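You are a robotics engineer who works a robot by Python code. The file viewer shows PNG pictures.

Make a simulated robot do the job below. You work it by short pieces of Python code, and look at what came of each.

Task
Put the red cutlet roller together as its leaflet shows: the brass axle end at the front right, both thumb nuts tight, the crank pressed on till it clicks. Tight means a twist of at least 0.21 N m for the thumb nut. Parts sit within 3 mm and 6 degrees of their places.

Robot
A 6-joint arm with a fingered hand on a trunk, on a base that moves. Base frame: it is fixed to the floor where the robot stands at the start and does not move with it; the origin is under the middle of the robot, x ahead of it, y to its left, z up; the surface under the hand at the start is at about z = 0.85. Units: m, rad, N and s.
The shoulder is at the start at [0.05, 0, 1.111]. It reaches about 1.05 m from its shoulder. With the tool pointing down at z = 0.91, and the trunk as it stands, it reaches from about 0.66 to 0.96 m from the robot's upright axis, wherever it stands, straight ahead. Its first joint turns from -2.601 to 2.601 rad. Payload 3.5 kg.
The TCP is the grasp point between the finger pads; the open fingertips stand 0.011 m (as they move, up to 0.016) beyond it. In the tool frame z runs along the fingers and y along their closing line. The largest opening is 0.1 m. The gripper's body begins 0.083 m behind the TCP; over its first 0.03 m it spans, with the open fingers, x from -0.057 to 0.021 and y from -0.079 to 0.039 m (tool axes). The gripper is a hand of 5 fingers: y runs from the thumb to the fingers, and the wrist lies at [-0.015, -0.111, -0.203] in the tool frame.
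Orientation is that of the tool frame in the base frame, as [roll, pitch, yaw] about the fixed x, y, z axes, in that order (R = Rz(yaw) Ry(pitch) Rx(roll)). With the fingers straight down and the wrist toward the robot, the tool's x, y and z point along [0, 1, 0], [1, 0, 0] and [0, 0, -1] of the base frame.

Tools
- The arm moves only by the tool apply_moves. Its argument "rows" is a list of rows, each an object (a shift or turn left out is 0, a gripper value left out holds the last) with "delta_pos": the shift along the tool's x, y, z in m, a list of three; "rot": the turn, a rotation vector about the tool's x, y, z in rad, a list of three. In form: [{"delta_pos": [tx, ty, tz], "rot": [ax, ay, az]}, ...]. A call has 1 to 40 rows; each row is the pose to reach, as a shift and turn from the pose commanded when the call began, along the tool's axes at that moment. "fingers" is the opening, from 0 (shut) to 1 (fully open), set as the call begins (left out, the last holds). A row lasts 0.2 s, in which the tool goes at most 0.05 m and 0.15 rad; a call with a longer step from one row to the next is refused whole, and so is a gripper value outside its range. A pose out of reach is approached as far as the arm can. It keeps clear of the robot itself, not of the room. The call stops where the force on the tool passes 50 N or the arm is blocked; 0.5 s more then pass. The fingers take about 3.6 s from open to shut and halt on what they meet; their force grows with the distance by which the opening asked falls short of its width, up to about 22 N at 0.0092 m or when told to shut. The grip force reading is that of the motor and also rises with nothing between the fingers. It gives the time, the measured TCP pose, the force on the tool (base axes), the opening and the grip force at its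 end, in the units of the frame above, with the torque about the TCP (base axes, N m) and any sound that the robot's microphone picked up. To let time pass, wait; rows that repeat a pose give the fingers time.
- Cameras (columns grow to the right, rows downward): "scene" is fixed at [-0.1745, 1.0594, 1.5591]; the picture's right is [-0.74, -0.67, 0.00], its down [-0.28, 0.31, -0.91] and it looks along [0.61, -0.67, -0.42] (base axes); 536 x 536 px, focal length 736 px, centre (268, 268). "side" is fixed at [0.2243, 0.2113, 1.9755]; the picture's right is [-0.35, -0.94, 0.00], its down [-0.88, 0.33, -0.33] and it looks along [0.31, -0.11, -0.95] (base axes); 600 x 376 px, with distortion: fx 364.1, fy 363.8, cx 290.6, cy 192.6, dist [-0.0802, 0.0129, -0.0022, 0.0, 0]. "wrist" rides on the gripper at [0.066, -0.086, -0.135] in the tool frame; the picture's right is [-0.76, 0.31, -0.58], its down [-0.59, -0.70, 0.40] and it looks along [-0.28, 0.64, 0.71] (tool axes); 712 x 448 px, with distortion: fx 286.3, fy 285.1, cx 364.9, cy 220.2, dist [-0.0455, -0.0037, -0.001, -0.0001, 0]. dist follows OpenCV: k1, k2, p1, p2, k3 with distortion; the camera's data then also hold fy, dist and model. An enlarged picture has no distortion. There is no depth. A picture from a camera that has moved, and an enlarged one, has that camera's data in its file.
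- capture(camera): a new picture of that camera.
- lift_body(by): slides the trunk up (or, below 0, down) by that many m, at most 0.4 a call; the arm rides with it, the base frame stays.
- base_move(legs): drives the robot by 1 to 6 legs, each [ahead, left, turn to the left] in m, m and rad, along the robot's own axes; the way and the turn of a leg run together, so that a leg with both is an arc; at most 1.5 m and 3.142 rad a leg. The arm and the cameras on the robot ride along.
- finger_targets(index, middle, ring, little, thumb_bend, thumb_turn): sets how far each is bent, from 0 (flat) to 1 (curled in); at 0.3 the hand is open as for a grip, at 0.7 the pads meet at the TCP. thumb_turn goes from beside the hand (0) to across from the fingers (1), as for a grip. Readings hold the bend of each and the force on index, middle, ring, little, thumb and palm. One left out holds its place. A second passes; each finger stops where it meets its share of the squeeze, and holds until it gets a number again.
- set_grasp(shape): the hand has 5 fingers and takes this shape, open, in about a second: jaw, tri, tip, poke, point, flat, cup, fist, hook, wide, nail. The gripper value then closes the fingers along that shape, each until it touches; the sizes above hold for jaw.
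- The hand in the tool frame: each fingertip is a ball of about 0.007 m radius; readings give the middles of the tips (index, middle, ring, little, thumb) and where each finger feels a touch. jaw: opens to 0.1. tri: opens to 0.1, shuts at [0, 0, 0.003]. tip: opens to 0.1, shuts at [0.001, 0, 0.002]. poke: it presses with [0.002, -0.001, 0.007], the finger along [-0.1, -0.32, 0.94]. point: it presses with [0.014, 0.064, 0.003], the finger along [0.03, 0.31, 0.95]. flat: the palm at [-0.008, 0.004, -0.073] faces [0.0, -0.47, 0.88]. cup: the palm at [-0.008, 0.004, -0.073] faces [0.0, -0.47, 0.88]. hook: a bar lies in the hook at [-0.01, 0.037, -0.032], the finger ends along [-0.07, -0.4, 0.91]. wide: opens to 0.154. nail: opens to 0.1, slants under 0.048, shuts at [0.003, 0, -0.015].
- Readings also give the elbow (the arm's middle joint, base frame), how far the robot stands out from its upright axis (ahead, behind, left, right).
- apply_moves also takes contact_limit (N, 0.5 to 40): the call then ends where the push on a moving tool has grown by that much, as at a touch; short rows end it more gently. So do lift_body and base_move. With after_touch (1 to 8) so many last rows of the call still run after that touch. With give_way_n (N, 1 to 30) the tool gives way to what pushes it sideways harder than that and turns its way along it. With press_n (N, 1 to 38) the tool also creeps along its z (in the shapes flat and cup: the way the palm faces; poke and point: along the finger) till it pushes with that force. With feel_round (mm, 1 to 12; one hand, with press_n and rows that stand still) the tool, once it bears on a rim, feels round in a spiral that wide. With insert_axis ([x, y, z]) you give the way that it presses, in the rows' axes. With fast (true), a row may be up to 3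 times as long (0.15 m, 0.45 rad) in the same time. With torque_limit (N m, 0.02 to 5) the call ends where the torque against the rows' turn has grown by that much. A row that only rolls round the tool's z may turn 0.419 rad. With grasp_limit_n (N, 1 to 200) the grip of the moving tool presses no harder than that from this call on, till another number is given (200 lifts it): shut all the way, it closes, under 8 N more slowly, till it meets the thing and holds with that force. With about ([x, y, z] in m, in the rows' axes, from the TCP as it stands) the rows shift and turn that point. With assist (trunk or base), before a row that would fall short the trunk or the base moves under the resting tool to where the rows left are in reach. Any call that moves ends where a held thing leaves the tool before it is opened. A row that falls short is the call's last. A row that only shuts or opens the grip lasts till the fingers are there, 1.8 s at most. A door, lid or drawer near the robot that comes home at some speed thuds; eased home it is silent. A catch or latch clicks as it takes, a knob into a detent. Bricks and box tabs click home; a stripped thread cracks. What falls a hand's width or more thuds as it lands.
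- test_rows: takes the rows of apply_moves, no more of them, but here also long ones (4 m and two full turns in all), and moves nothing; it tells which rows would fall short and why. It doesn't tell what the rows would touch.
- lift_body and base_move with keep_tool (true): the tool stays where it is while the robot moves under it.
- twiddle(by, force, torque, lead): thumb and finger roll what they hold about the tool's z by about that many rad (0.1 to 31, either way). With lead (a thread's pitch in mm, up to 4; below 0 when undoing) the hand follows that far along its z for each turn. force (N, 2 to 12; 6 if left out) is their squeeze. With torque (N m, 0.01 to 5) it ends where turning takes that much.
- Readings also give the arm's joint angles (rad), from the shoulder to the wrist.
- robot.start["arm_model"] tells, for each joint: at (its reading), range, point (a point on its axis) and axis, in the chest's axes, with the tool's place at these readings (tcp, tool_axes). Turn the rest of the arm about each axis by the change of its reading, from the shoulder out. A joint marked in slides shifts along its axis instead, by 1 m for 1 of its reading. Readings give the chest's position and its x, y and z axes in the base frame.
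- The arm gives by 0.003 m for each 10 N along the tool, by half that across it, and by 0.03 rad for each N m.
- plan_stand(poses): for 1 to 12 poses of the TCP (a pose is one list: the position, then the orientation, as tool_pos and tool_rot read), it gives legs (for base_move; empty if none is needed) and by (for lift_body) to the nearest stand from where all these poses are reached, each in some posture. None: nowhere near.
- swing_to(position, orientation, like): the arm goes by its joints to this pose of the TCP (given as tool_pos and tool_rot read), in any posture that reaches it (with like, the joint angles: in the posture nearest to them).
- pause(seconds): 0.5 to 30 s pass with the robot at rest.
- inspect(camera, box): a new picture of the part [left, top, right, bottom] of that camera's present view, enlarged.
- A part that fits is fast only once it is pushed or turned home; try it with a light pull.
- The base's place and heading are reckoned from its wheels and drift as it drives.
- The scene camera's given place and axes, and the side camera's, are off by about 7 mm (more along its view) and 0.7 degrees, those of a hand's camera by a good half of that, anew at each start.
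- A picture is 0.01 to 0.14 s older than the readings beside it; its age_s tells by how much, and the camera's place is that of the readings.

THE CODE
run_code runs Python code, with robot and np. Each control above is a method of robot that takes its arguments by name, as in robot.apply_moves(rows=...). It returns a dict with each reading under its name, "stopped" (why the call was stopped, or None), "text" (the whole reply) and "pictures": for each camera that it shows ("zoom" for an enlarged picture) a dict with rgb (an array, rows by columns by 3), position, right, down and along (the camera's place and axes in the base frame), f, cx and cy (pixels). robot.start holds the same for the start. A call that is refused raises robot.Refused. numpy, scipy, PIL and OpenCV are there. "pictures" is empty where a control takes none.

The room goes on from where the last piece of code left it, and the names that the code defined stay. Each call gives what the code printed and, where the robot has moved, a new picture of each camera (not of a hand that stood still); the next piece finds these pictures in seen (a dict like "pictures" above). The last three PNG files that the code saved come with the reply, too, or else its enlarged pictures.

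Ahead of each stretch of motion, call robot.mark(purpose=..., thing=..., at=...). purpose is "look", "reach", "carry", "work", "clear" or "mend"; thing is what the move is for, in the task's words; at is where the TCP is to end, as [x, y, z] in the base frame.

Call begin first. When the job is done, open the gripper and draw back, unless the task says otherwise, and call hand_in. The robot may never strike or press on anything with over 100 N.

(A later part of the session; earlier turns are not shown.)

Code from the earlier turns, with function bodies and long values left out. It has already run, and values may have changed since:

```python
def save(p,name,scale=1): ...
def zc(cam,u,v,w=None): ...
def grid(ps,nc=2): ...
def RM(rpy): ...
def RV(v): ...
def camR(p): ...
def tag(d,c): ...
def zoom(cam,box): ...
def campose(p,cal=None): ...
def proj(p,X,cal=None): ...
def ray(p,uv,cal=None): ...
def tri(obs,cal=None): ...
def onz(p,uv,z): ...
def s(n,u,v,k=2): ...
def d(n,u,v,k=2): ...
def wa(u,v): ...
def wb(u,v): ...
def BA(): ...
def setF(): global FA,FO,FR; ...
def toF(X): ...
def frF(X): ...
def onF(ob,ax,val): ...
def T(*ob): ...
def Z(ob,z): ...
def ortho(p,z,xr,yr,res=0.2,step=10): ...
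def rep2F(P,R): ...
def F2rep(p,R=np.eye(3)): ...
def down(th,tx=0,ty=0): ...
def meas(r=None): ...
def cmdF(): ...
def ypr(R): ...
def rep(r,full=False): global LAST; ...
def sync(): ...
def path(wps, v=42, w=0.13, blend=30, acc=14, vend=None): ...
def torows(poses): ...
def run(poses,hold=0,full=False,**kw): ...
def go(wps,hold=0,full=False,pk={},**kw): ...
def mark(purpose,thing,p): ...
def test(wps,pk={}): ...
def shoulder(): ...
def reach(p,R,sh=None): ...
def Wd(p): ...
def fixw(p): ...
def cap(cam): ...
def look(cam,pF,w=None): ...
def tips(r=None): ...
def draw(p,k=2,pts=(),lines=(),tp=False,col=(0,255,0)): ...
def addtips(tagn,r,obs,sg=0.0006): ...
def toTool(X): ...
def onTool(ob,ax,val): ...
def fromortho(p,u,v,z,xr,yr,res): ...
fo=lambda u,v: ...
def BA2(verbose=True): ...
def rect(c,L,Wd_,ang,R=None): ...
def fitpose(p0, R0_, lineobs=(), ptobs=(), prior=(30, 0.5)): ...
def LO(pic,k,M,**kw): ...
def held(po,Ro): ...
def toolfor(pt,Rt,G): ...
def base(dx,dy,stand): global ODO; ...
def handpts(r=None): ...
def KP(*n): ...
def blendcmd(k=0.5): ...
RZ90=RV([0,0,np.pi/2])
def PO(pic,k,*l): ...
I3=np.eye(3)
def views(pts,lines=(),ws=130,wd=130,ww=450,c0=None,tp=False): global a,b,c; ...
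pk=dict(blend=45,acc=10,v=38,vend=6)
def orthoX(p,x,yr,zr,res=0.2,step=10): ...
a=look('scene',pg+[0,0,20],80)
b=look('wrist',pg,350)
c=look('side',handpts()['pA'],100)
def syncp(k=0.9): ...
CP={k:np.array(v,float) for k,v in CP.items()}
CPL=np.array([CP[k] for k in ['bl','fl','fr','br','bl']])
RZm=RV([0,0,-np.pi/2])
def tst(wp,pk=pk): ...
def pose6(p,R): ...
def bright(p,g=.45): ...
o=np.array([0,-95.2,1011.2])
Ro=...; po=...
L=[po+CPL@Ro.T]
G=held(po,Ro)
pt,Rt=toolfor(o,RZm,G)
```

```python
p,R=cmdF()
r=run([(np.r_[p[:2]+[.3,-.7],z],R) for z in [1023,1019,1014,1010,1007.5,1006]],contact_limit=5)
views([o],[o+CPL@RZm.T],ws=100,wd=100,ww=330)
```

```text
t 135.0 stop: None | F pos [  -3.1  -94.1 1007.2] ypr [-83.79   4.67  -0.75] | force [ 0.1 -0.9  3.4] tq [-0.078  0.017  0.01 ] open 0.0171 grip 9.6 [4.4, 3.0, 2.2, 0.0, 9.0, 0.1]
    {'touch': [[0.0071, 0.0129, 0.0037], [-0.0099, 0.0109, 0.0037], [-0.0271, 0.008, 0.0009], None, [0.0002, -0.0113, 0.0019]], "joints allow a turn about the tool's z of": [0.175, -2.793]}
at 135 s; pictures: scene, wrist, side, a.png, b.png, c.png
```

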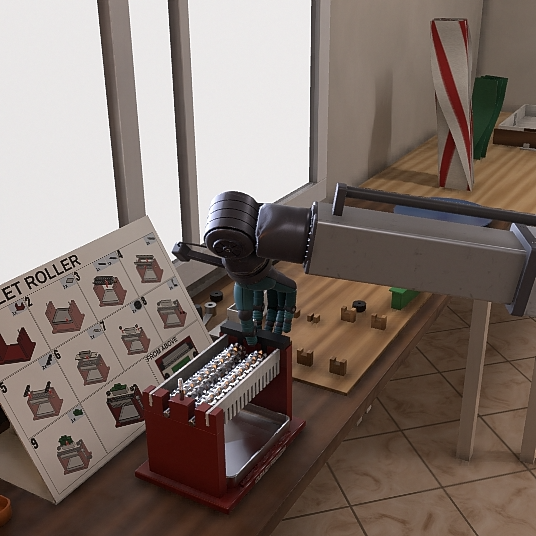

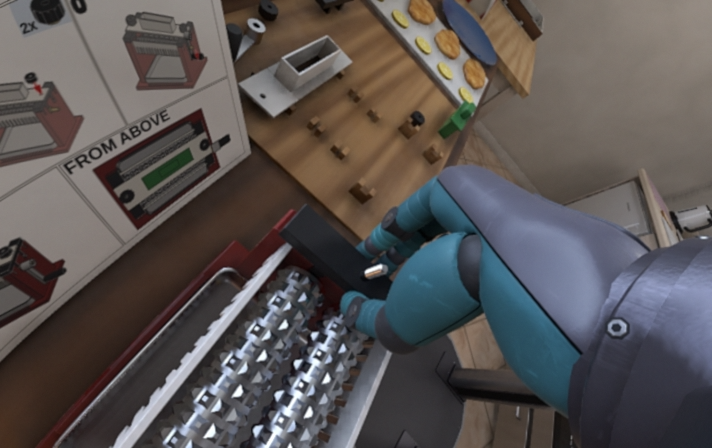

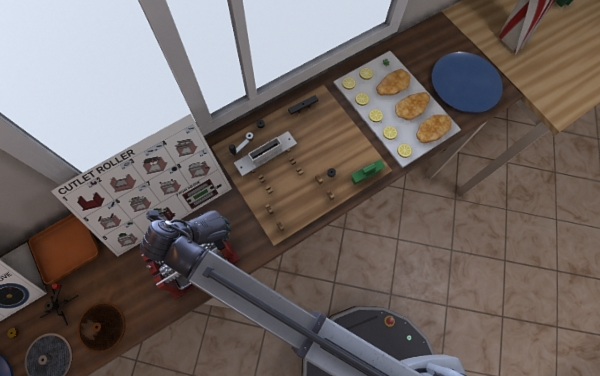

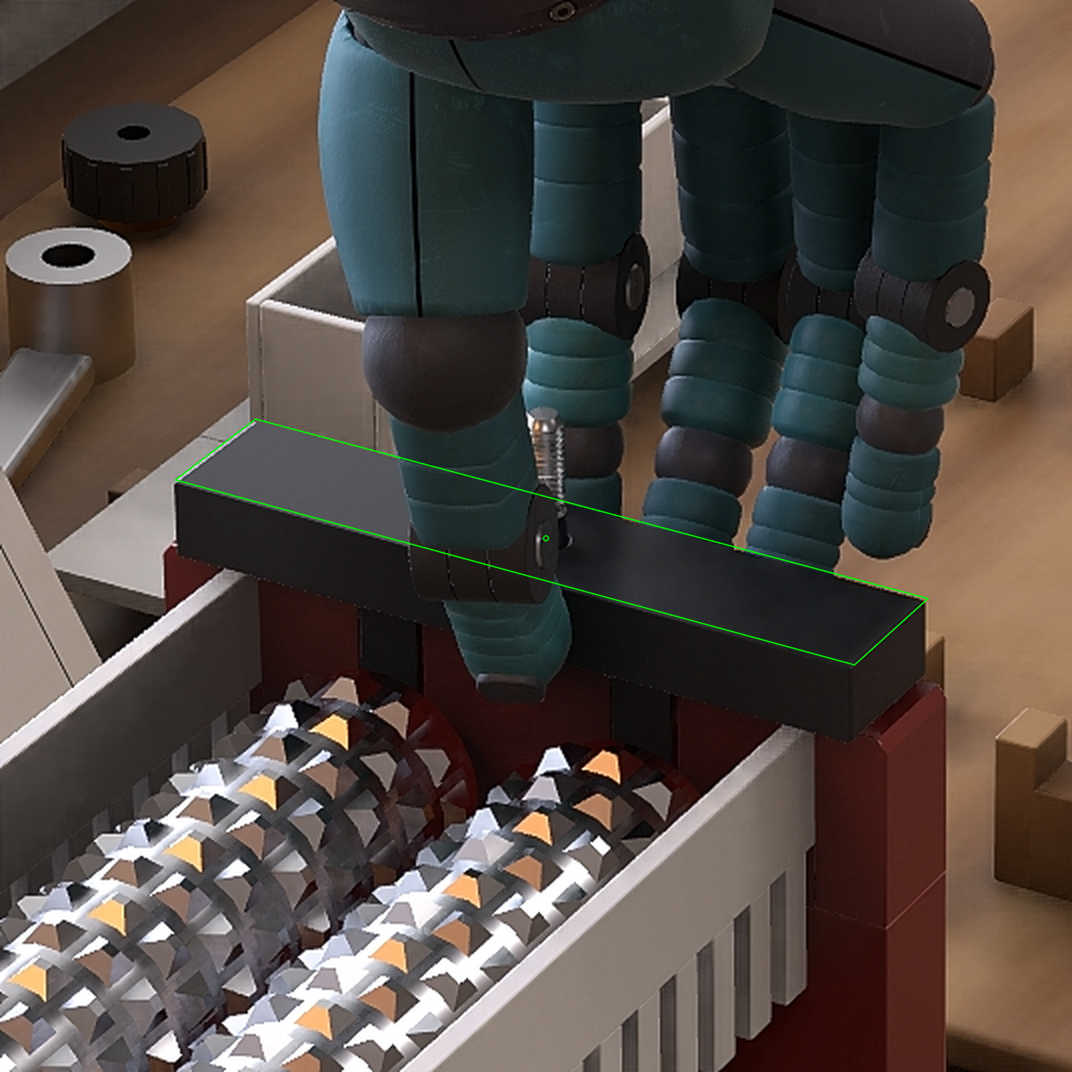

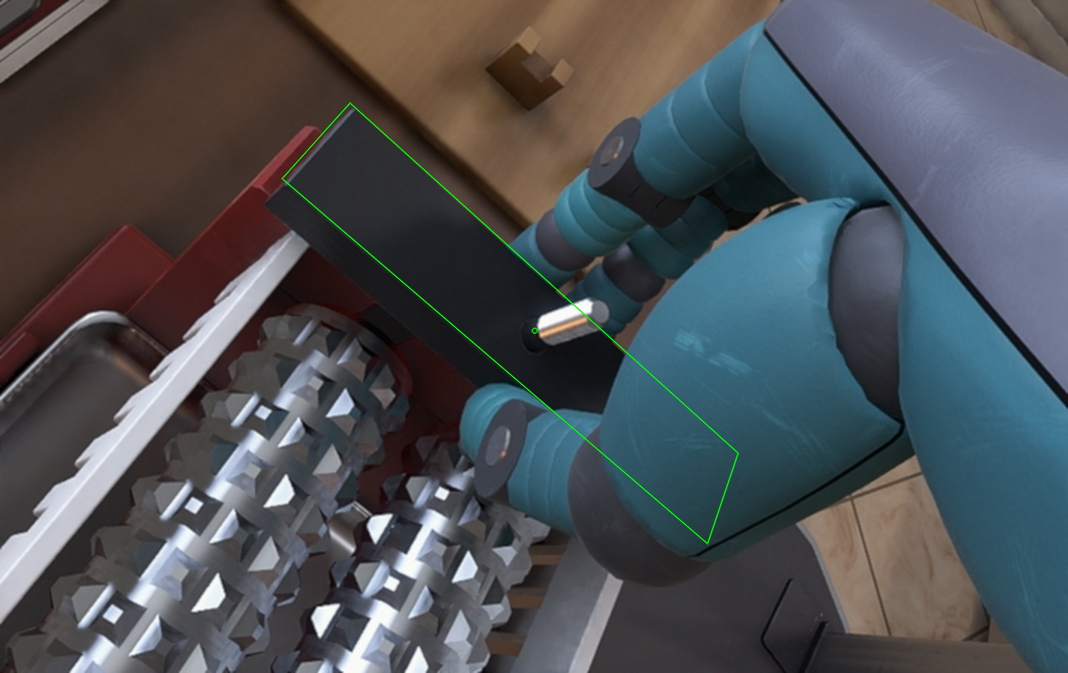

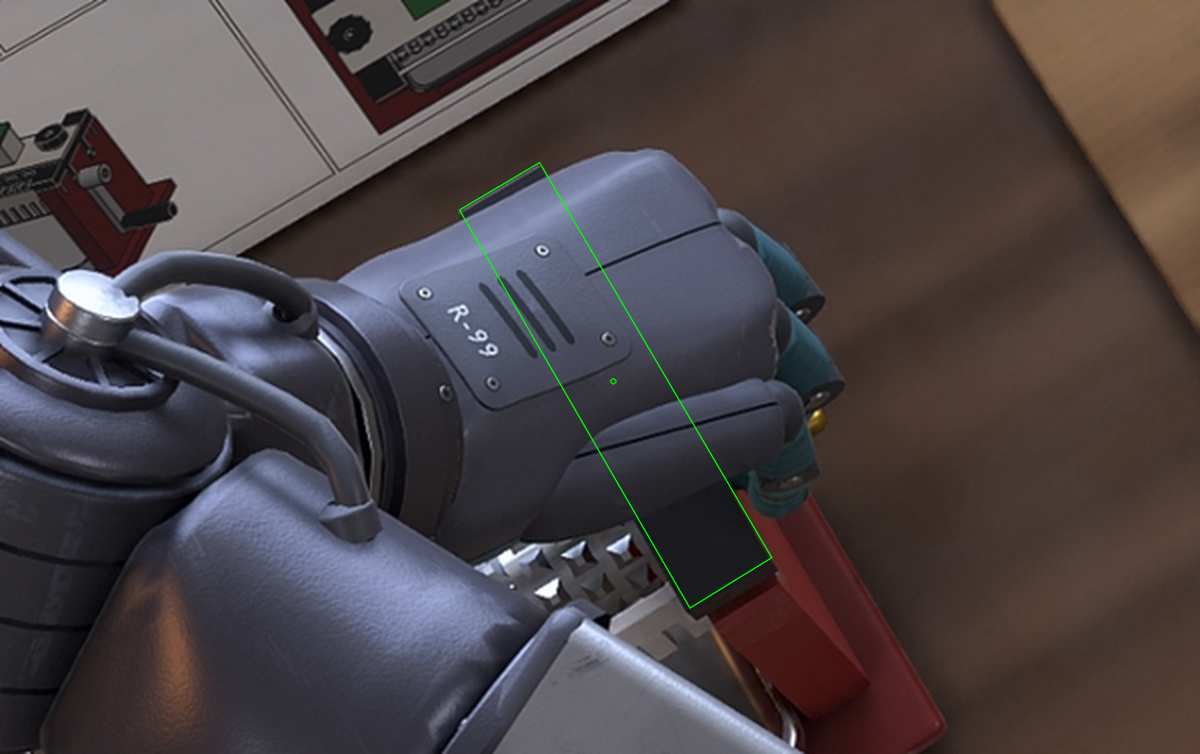

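```python
p,R=cmdF(); mark('clear','right cap',p+[0,0,100])
r=run([(p+[0,0,1],R)],fingers=33/154)
assert max(r['finger forces'])<1.5
r=rep(robot.lift_body(by=0.095)); sync()
pg=np.array([262.3,-576.5,885]); Rg=down(2,2); mark('reach','left cap',pg)
r=base(116,0,2)
p,R=cmdF(); wp=[(pg+[-8,20,110],Rg),(pg+[0,0,28],None)]
assert tst(wp)
r=go(wp,pk=dict(blend=50,vend=7)); syncp(); blendcmd(0.5)
a=look('scene',pg+[0,0,40],90); b=look('wrist',pg,350)
kp=KP('capF','capFbl','capFbr','nutF')
save(draw(a,2,kp+list(handpts().values()),tp=True),'a.png'); save(draw(b,1.5,kp,tp=True),'b.png'); c=look('side',handpts()['pA'],100); save(draw(c,2,handpts().values()),'c.png'); print(cmdF()[0])
```

```text
t 135.7 stop: None | F pos [  -2.7  -94.5 1007.1] ypr [-83.79   4.79  -0.75] | force [-0.1 -0.1  0. ] tq [ 0.002  0.01  -0.01 ] open 0.0192 grip 0.1 [0.2, 0.2, 0.2, 0.1, 0.8, 0.1]
    {'touch': [None, None, None, None, [-0.0004, -0.0106, 0.0022]], "joints allow a turn about the tool's z of": [0.175, -2.793]}
t 137.6 stop: None | F pos [  -4.6  -94.6 1100.9] ypr [-83.79   4.79  -0.75] | force [-1.2  0.8 -0.4] tq [-0.022 -0.006 -0.02 ] open 0.0309 grip 0.0 [0.0, 0.0, 0.1, 0.0, 0.1, 0.0]
t 139.2 stop: None | F pos [ 115.   -94.7 1101.7] ypr [-83.91   4.79  -0.75] | force [ 0.3  0.1 -0.6] tq [0.016 0.027 0.   ] open 0.0309 grip 0.1 [0.0, 0.0, 0.0, 0.1, 0.0, 0.0]
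[-0.0246, -0.0042, -0.004] [-548.7407 -321.6846 1203.9146]
every row is in reach [(744, 58)]
t 143.3 stop: None | F pos [ 260.9 -576.6  912.8] ypr [ 1.93  2.33 -0.06] | force [-0.2 -0.6 -0.3] tq [ 0.003  0.061 -0.02 ] open 0.0309 grip 0.1 [0.1, 0.1, 0.0, 0.0, 0.1, 0.0]
    {"joints allow a turn about the tool's z of": [1.571, -0.524]}
[ 261.0157 -576.5944  912.81  ]
at 143 s; pictures: scene, wrist, side, a.png, b.png, c.png
```

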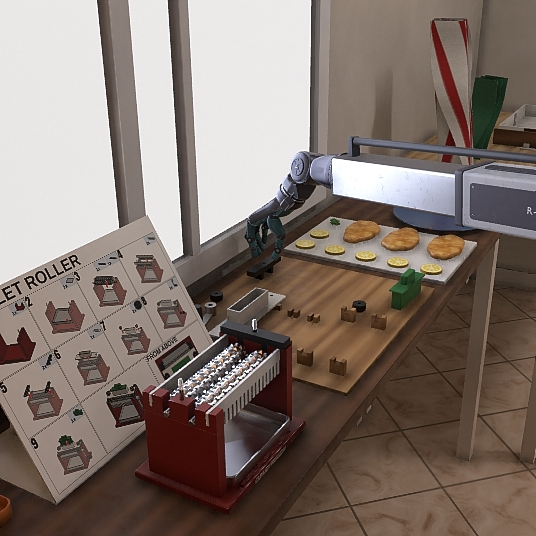

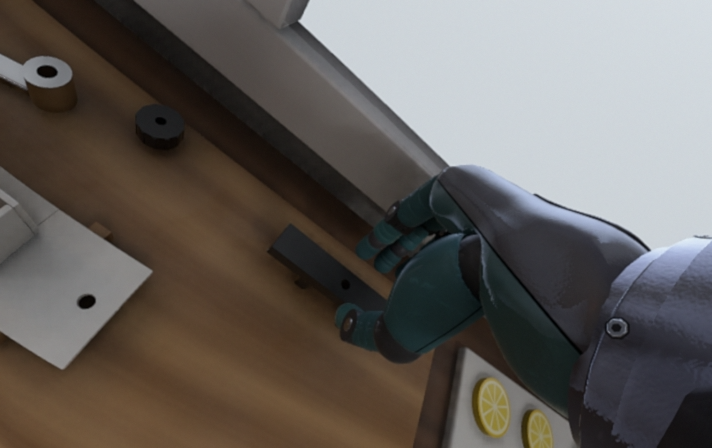

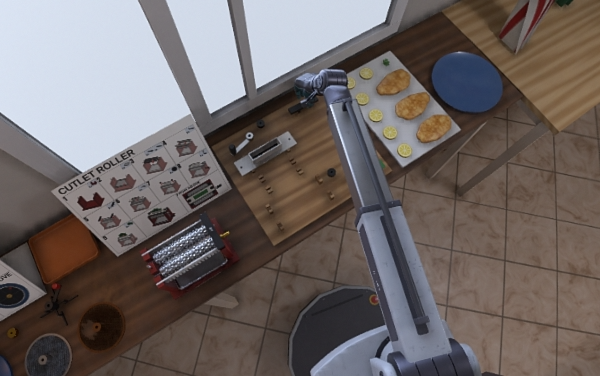

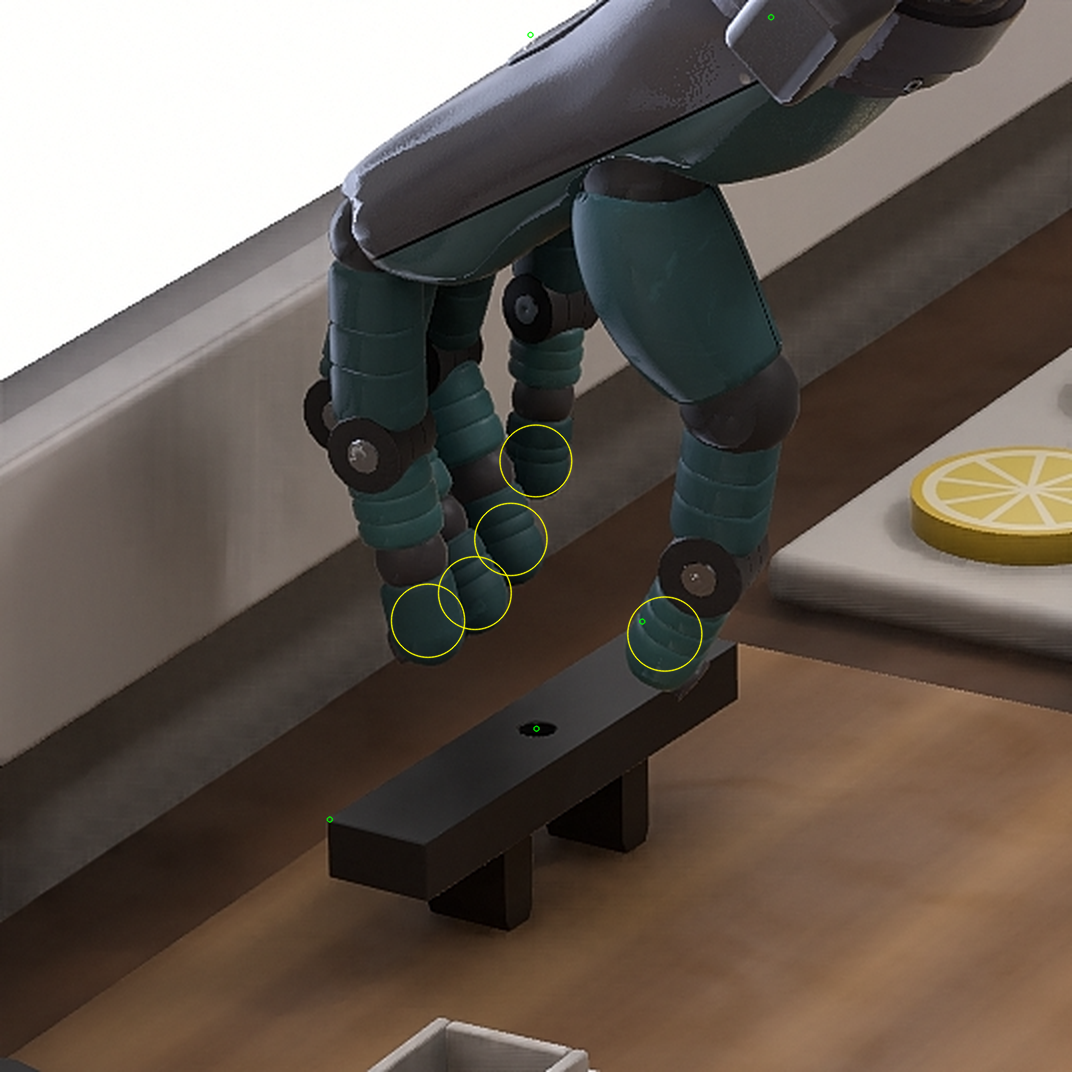

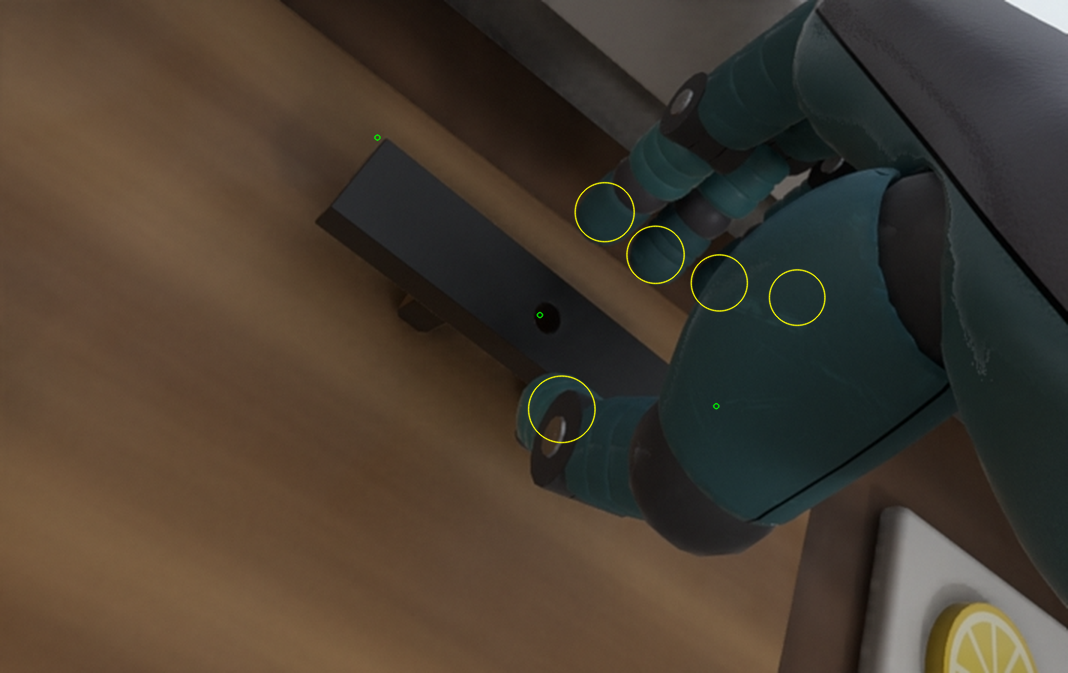

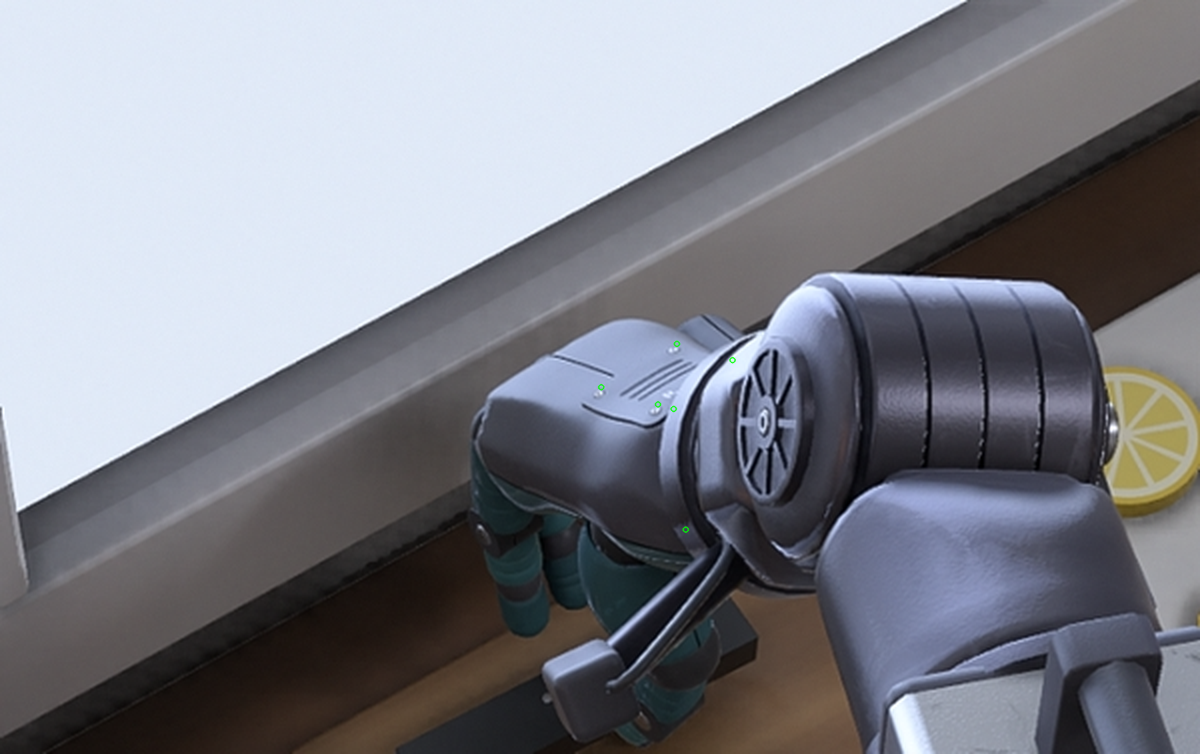

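```python
pg=np.array([263.6,-577,885.6])
r=go([(pg+[0,0,19],Rg),(pg,None)],pk=dict(acc=6,v=12,blend=4,vend=5))
assert not r['stopped'] and max(r['finger forces'])<2
r=run([cmdF()],fingers=0,grasp_limit_n=10); print(r['fingertips'])
if r['grasp_force']>5:
    mark('carry','left cap',[3,95,1008])
    r=go([(pg+[-8,0,60],None)],pk=dict(acc=8,vend=14)); print(r['fingertips'])
o=np.array([255.3,-574,948]); views([o],[o+CPL],ws=90,wd=100,ww=350)
```

```text
t 144.6 stop: None | F pos [ 264.3 -577.1  884.9] ypr [1.88 1.81 0.17] | force [-0.6  0.7  0. ] tq [0.002 0.01  0.   ] open 0.0309 grip 0.0 [0.1, 0.0, 0.0, 0.0, 0.1, 0.0]
    {"joints allow a turn about the tool's z of": [1.396, -0.524]}
t 146.1 stop: None | F pos [ 264.7 -577.5  884.7] ypr [1.88 1.81 0.17] | force [-0.1  0.7 -1. ] tq [ 0.002  0.01  -0.01 ] open 0.0177 grip 10.1 [6.0, 1.9, 2.3, 0.1, 10.0, 0.0]
    {'mean force': [-0.12, 0.04, 0.04], 'touch': [[0.006, 0.0109, 0.0036], [-0.0098, 0.0079, 0.0032], [-0.0273, 0.0063, 0.0008], None, [-0.0001, -0.0115, 0.0027]], "joints allow a turn about the tool's z of": [1.396, -0.524]}
[[0.0062, 0.015, 0.0041], [-0.0109, 0.0147, 0.0025], [-0.0268, 0.0113, 0.0012], [-0.0421, 0.0112, -0.0118], [0.0005, -0.0175, 0.0029]]
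t 147.5 stop: None | F pos [ 255.  -576.   947.3] ypr [1.88 1.81 0.17] | force [-0.7 -0.9 -0.3] tq [-0.024 -0.015  0.03 ] open 0.0161 grip 9.9 [7.0, 1.6, 1.8, 0.0, 10.2, 0.0]
    {'touch': [[0.0061, 0.0101, 0.0045], [-0.0105, 0.008, 0.0039], [-0.0273, 0.006, 0.0006], None, [-0.0003, -0.0124, 0.0031]], "joints allow a turn about the tool's z of": [1.571, -0.698]}
[[0.0058, 0.0158, 0.0044], [-0.0109, 0.0147, 0.0025], [-0.0285, 0.0108, -0.0004], [-0.0421, 0.0112, -0.0118], [0.0005, -0.0175, 0.0029]]
at 148 s; pictures: scene, wrist, side, a.png, b.png, c.png
```

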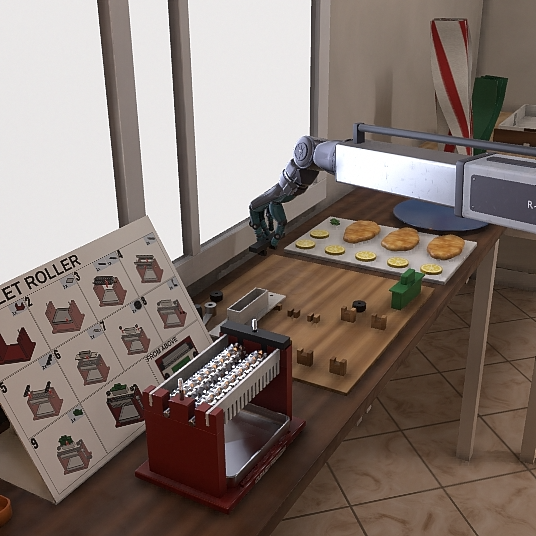

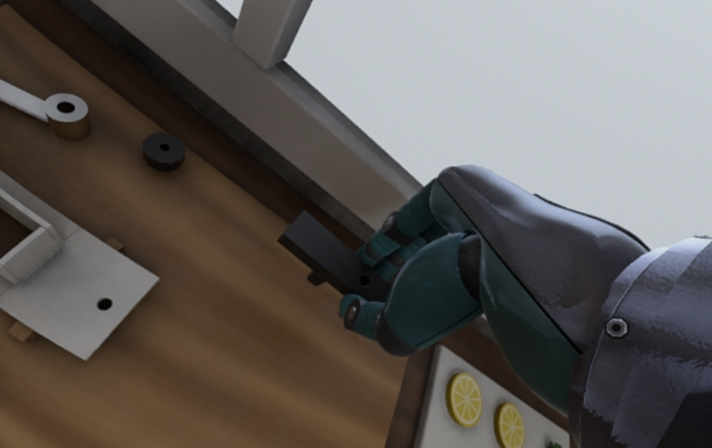

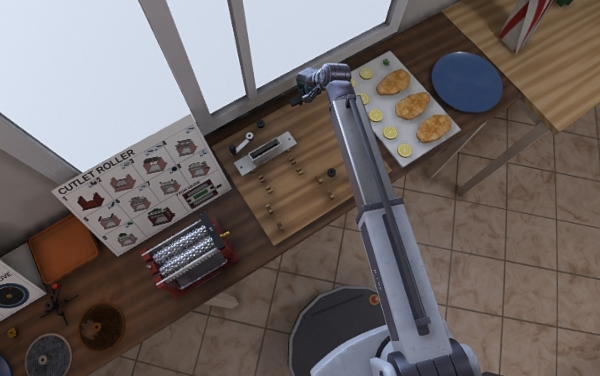

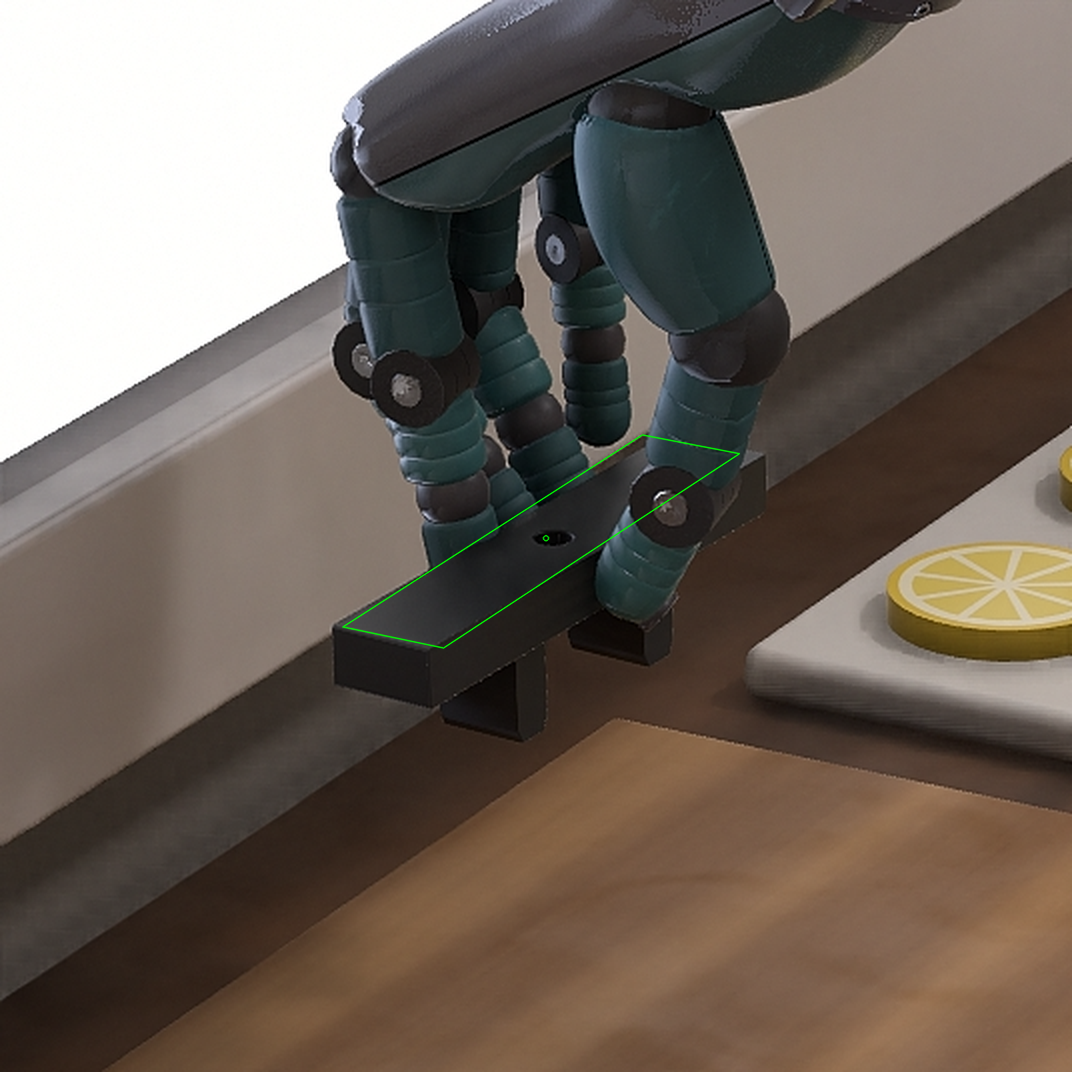

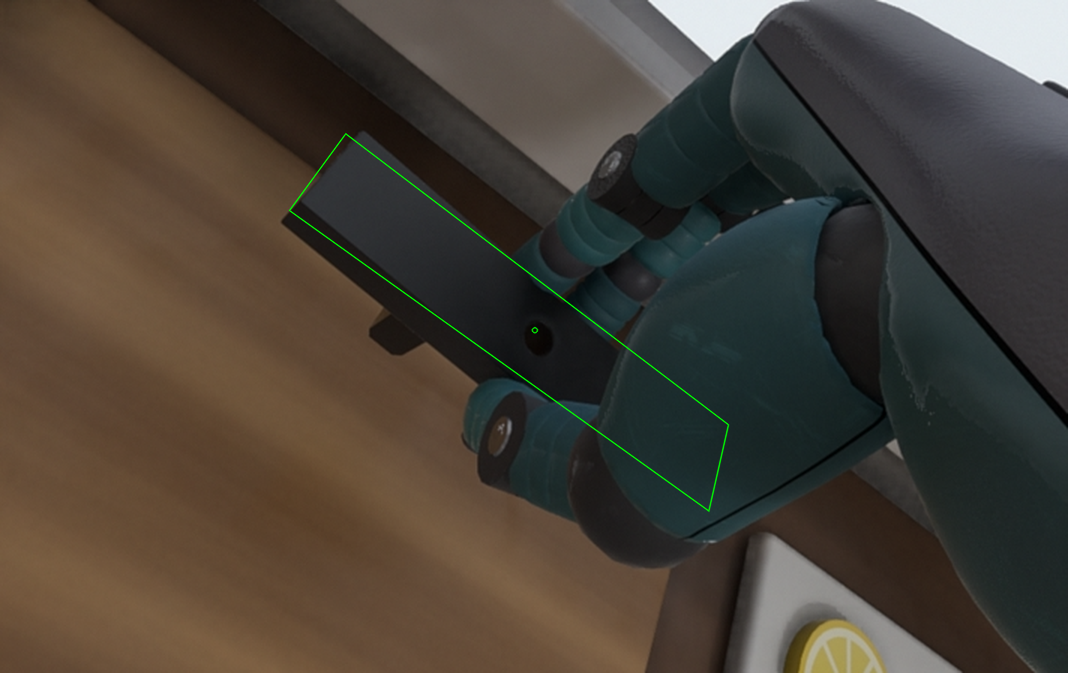

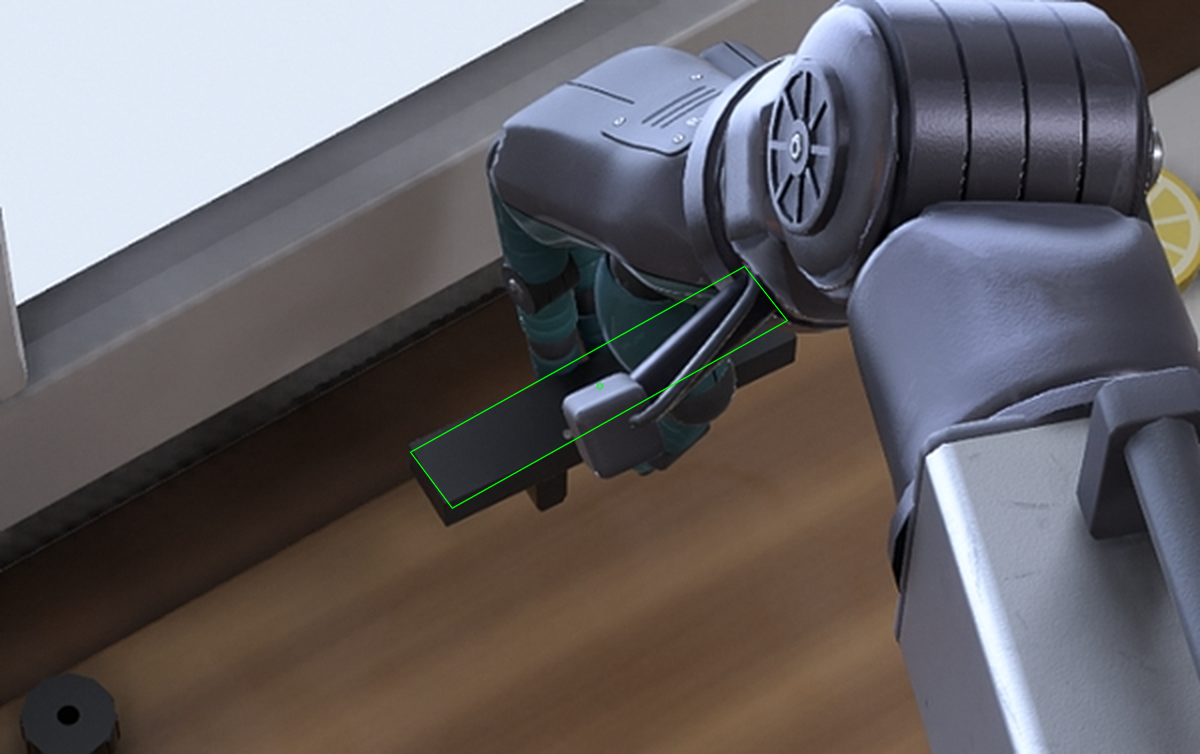

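```python
po,Ro=fitpose(o,I3,[],PO(a,2,((332,627),CP['bl']),((432,649),CP['fl']),((334,684),CP['bl2']),((433,707),CP['fl2']),((553,538),CP['h']),((766,454),CP['fr']))+PO(c,2,((411,443),CP['bl']),((449,502),CP['fl']),((446,526),CP['fl2']),((797,339),CP['fr']))+PO(b,1.5,((361,130),CP['bl']),((299,203),CP['fl']),((539,338),CP['h'])))
syncp(); blendcmd(0.4); G=held(po,Ro); o=np.array([0,95.2,1046.5])
wp=[toolfor([190,-490,1060],RV([0,0,.12]),G),toolfor([70,-190,1082],RV([0,0,.8]),G),toolfor([0,95.2,1080],RZ90,G),toolfor(o,RZ90,G)]
assert tst(wp,dict(pk,blend=40))
r=go(wp,pk=dict(pk,blend=40)); syncp(); blendcmd(0.4); print(r['fingertips'])
def views(pts,lines=(),ws=130,wd=130,ww=450,c0=None,tp=False,g=1):
    global a,b,c
    c0=np.mean(pts,0) if c0 is None else c0
    a=look('scene',c0,ws); c=look('side',c0,wd); b=look('wrist',c0,ww)
    save(draw(bright(a,g),2,pts,lines,tp),'a.png'); save(draw(bright(b,g),1.5,pts,lines,tp),'b.png'); save(draw(bright(c,g),2,pts,lines,tp),'c.png')
views([o],[o+CPL@RZ90.T],ws=110,wd=100,ww=330,g=.65)
```

```text
pose [ 253.7 -574.6  948.1] rpy [-0.75  0.23 -4.59] sd [0.2 0.2 0.2] [0.18 0.63 0.16] res [ 1.1 -1.2 -1.2 -0.4  1.2  0.4 -0.8  0.9  0.9  0.1 -0.   0.8 -0.6  0.2 -1.4 -0.   0.4 -0.1  0.7 -2.  -0.6  0.1 -0.5 -0.5 -0.8 -0. ]
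every row is in reach [(679, 66), (579, 75), (667, 84), (663, 81)]
t 153.8 stop: None | F pos [   1.    95.2 1043.3] ypr [96.45  1.58  0.97] | force [-1.5 -0.1 -0.3] tq [-0.015  0.024  0.01 ] open 0.0155 grip 10.1 [6.7, 1.4, 2.4, 0.0, 10.4, 0.0]
    {'touch': [[0.0063, 0.0099, 0.0037], [-0.0111, 0.0094, 0.0025], [-0.0268, 0.0065, 0.0016], None, [-0.0008, -0.0128, 0.003]], "joints allow a turn about the tool's z of": [2.967, -0.175]}
[[0.0055, 0.0149, 0.004], [-0.0109, 0.0147, 0.0025], [-0.0286, 0.0116, 0.0], [-0.0421, 0.0112, -0.0118], [-0.001, -0.0181, 0.0026]]
at 154 s; pictures: scene, wrist, side, a.png, b.png, c.png
```

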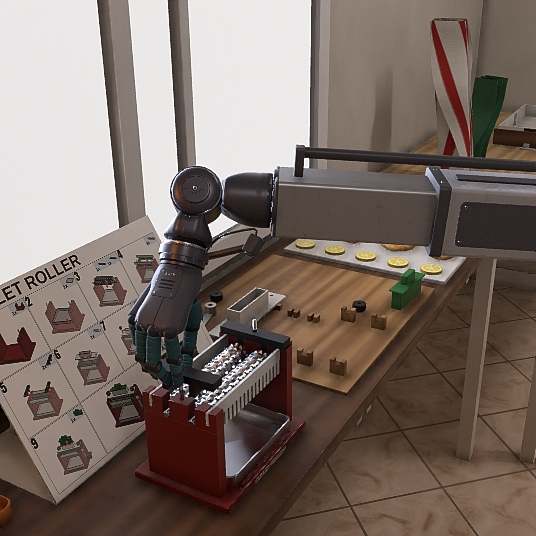

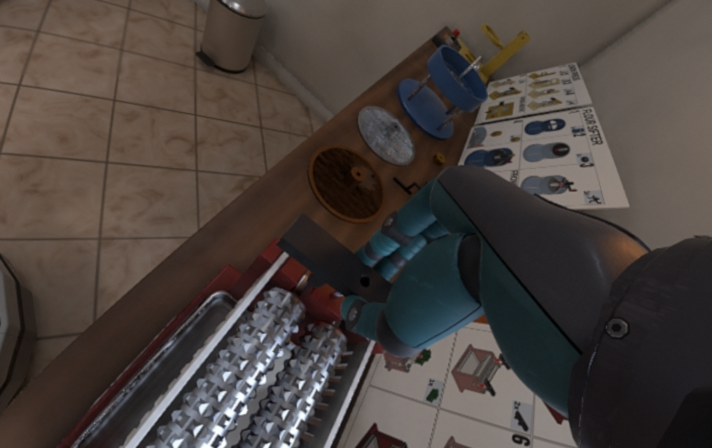

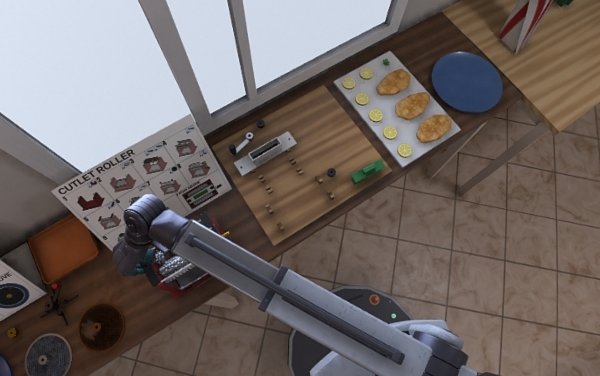

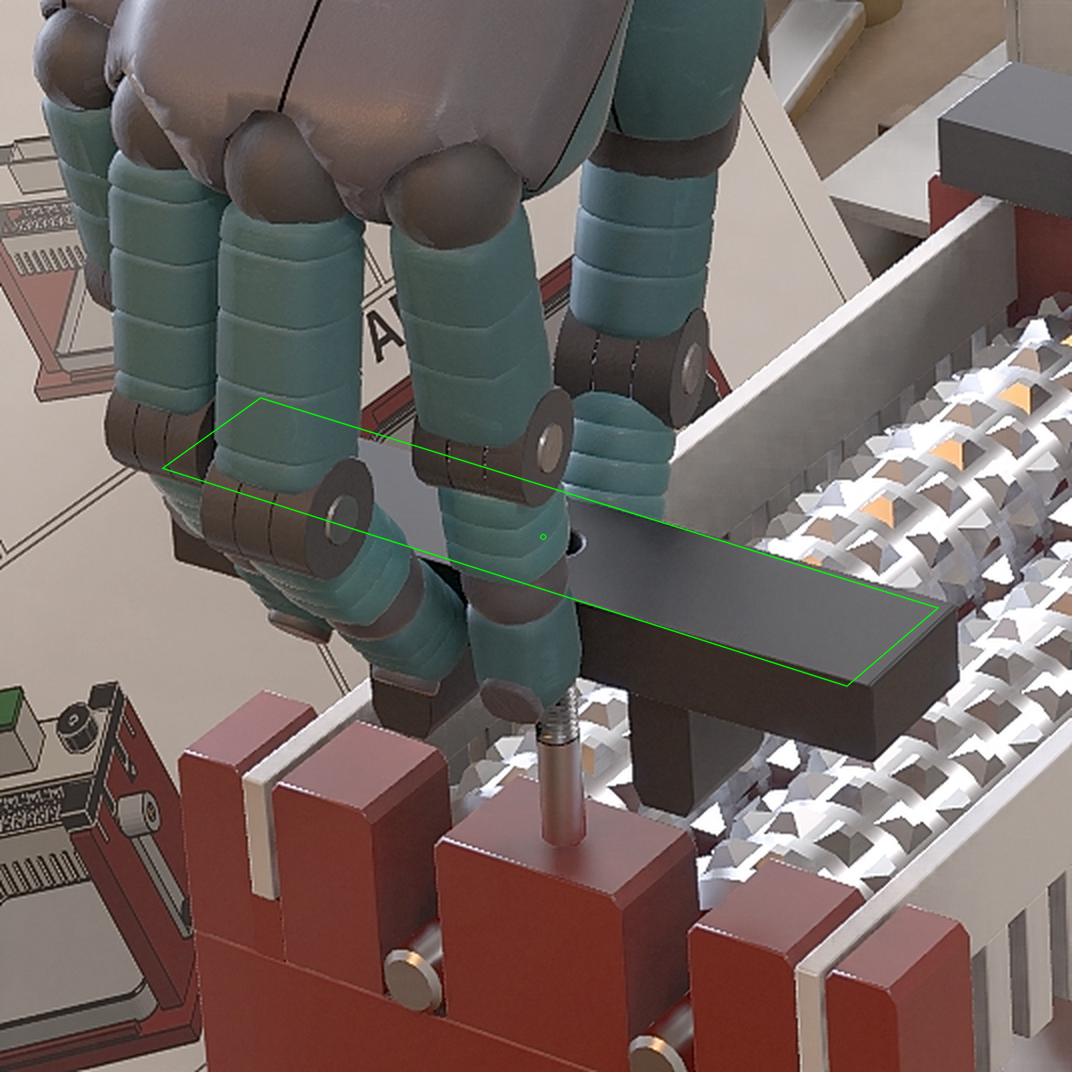

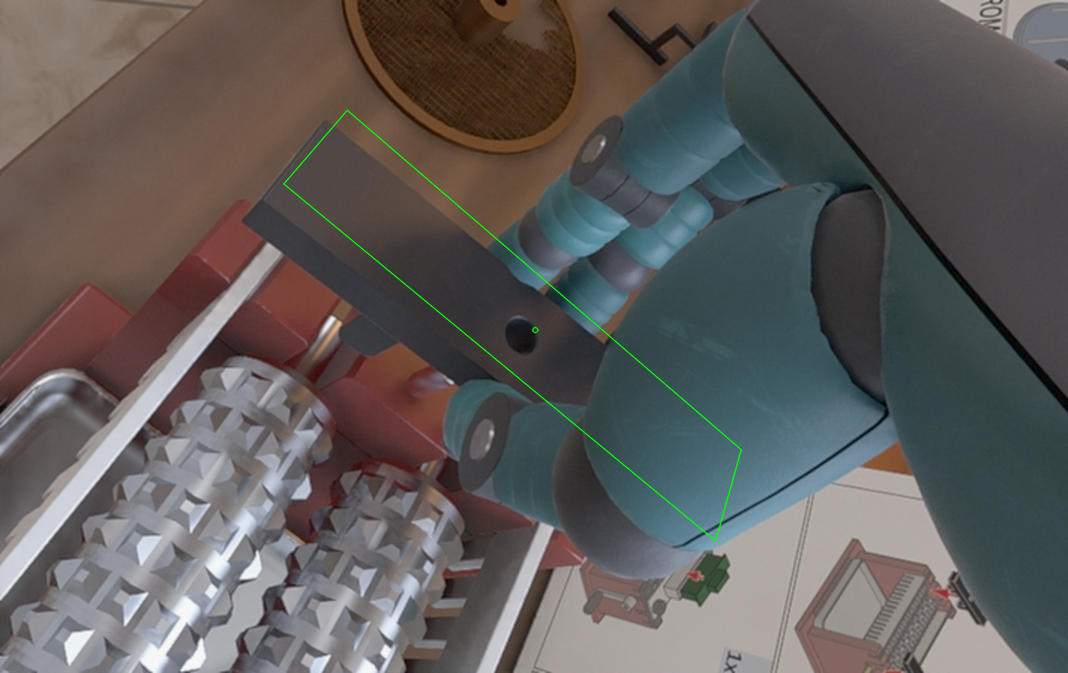

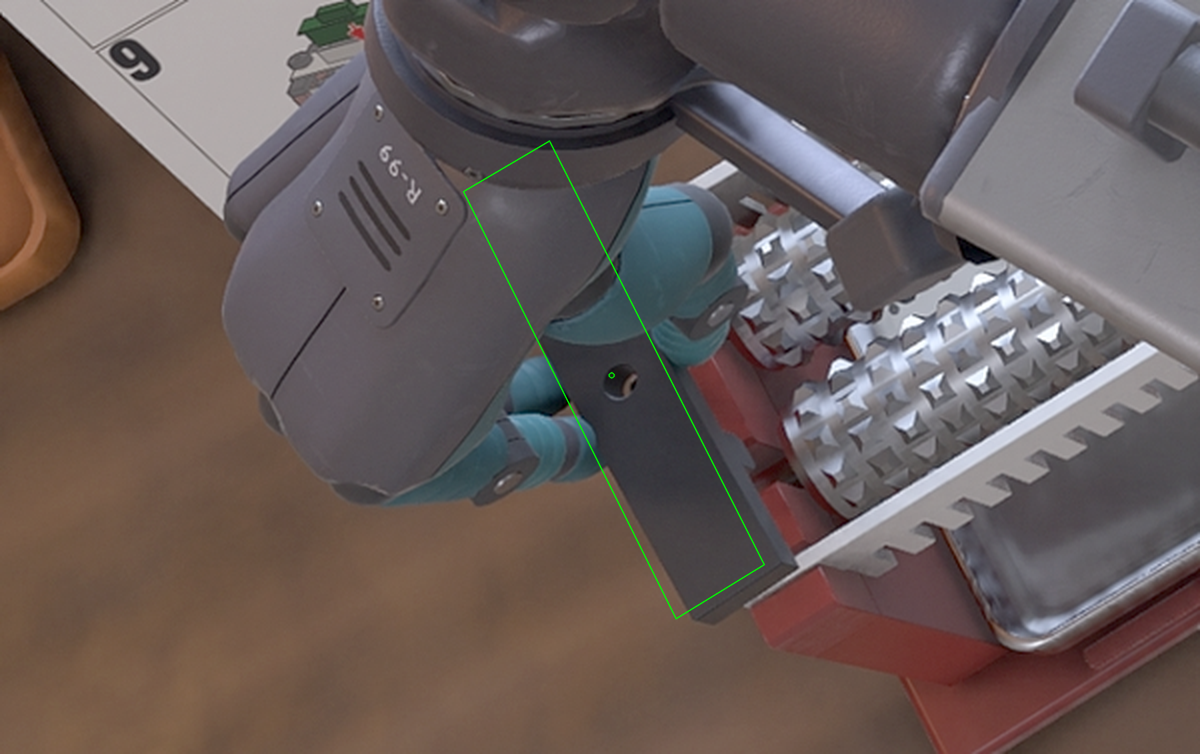

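```python
po,Ro=fitpose(o,RZ90,[],PO(a,2,((871,685),CP['bl']),((955,607),CP['fl']),((875,762),CP['bl2']),((958,680),CP['fl2']),((175,557),CP['br2']))+PO(c,2,((692,619),CP['bl']),((779,560),CP['fl']),((712,625),CP['bl2']),((797,567),CP['fl2']),((621,382),CP['h'])))
G=held(po,Ro); o=np.array([0,95.2,1011.2]); Rz=RV([0,0,np.radians(90.6)]); pt,Rt=toolfor(o,Rz,G)
r=run([toolfor([0,95.2,z],Rz,G) for z in [1046,1045.2,1043.5,1040,1035,1030,1025,1020,1015,1012,1010.3]],contact_limit=3.5); print('seat',pt)
views([o],[o+CPL@RZ90.T],ws=110,wd=100,ww=330,g=.65)
```

```text
pose [  -1.4   94.5 1045.7] rpy [ 0.07  0.11 92.08] sd [0.1 0.2 0.1] [0.47 0.14 0.15] res [-0.2 -0.3  0.5 -1.2 -0.3  0.5  0.7  1.1 -0.1  0.2  0.1  0.1 -0.2  1.   0.1 -0.8  0.3  0.  -1.2 -1.2]
t 156.0 stop: stopped in row 9: the force on the tool changed by as much as was asked; the commanded pose now lies on the row's line, as far along as the tool got | F pos [   3.    95.  1022.7] ypr [95.4   1.58  0.52] | force [ 0.1 -0.2  0.1] tq [ 0.01  -0.002 -0.01 ] open 0.0136 grip 10.1 [6.4, 1.1, 1.9, 0.1, 9.4, 0.0]
    {'touch': [[0.0058, 0.009, 0.0035], [-0.0092, 0.0083, 0.0036], [-0.0271, 0.0074, 0.0009], None, [-0.0005, -0.0123, 0.0034]], "joints allow a turn about the tool's z of": [3.142, -0.175], 'stopped in row 9': "the force on the tool changed by as much as was asked; the commanded pose now lies on the row's line, as far along as the tool got"}
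seat [   2.519    95.9797 1008.9069]
at 156 s; pictures: scene, wrist, side, a.png, b.png, c.png
```

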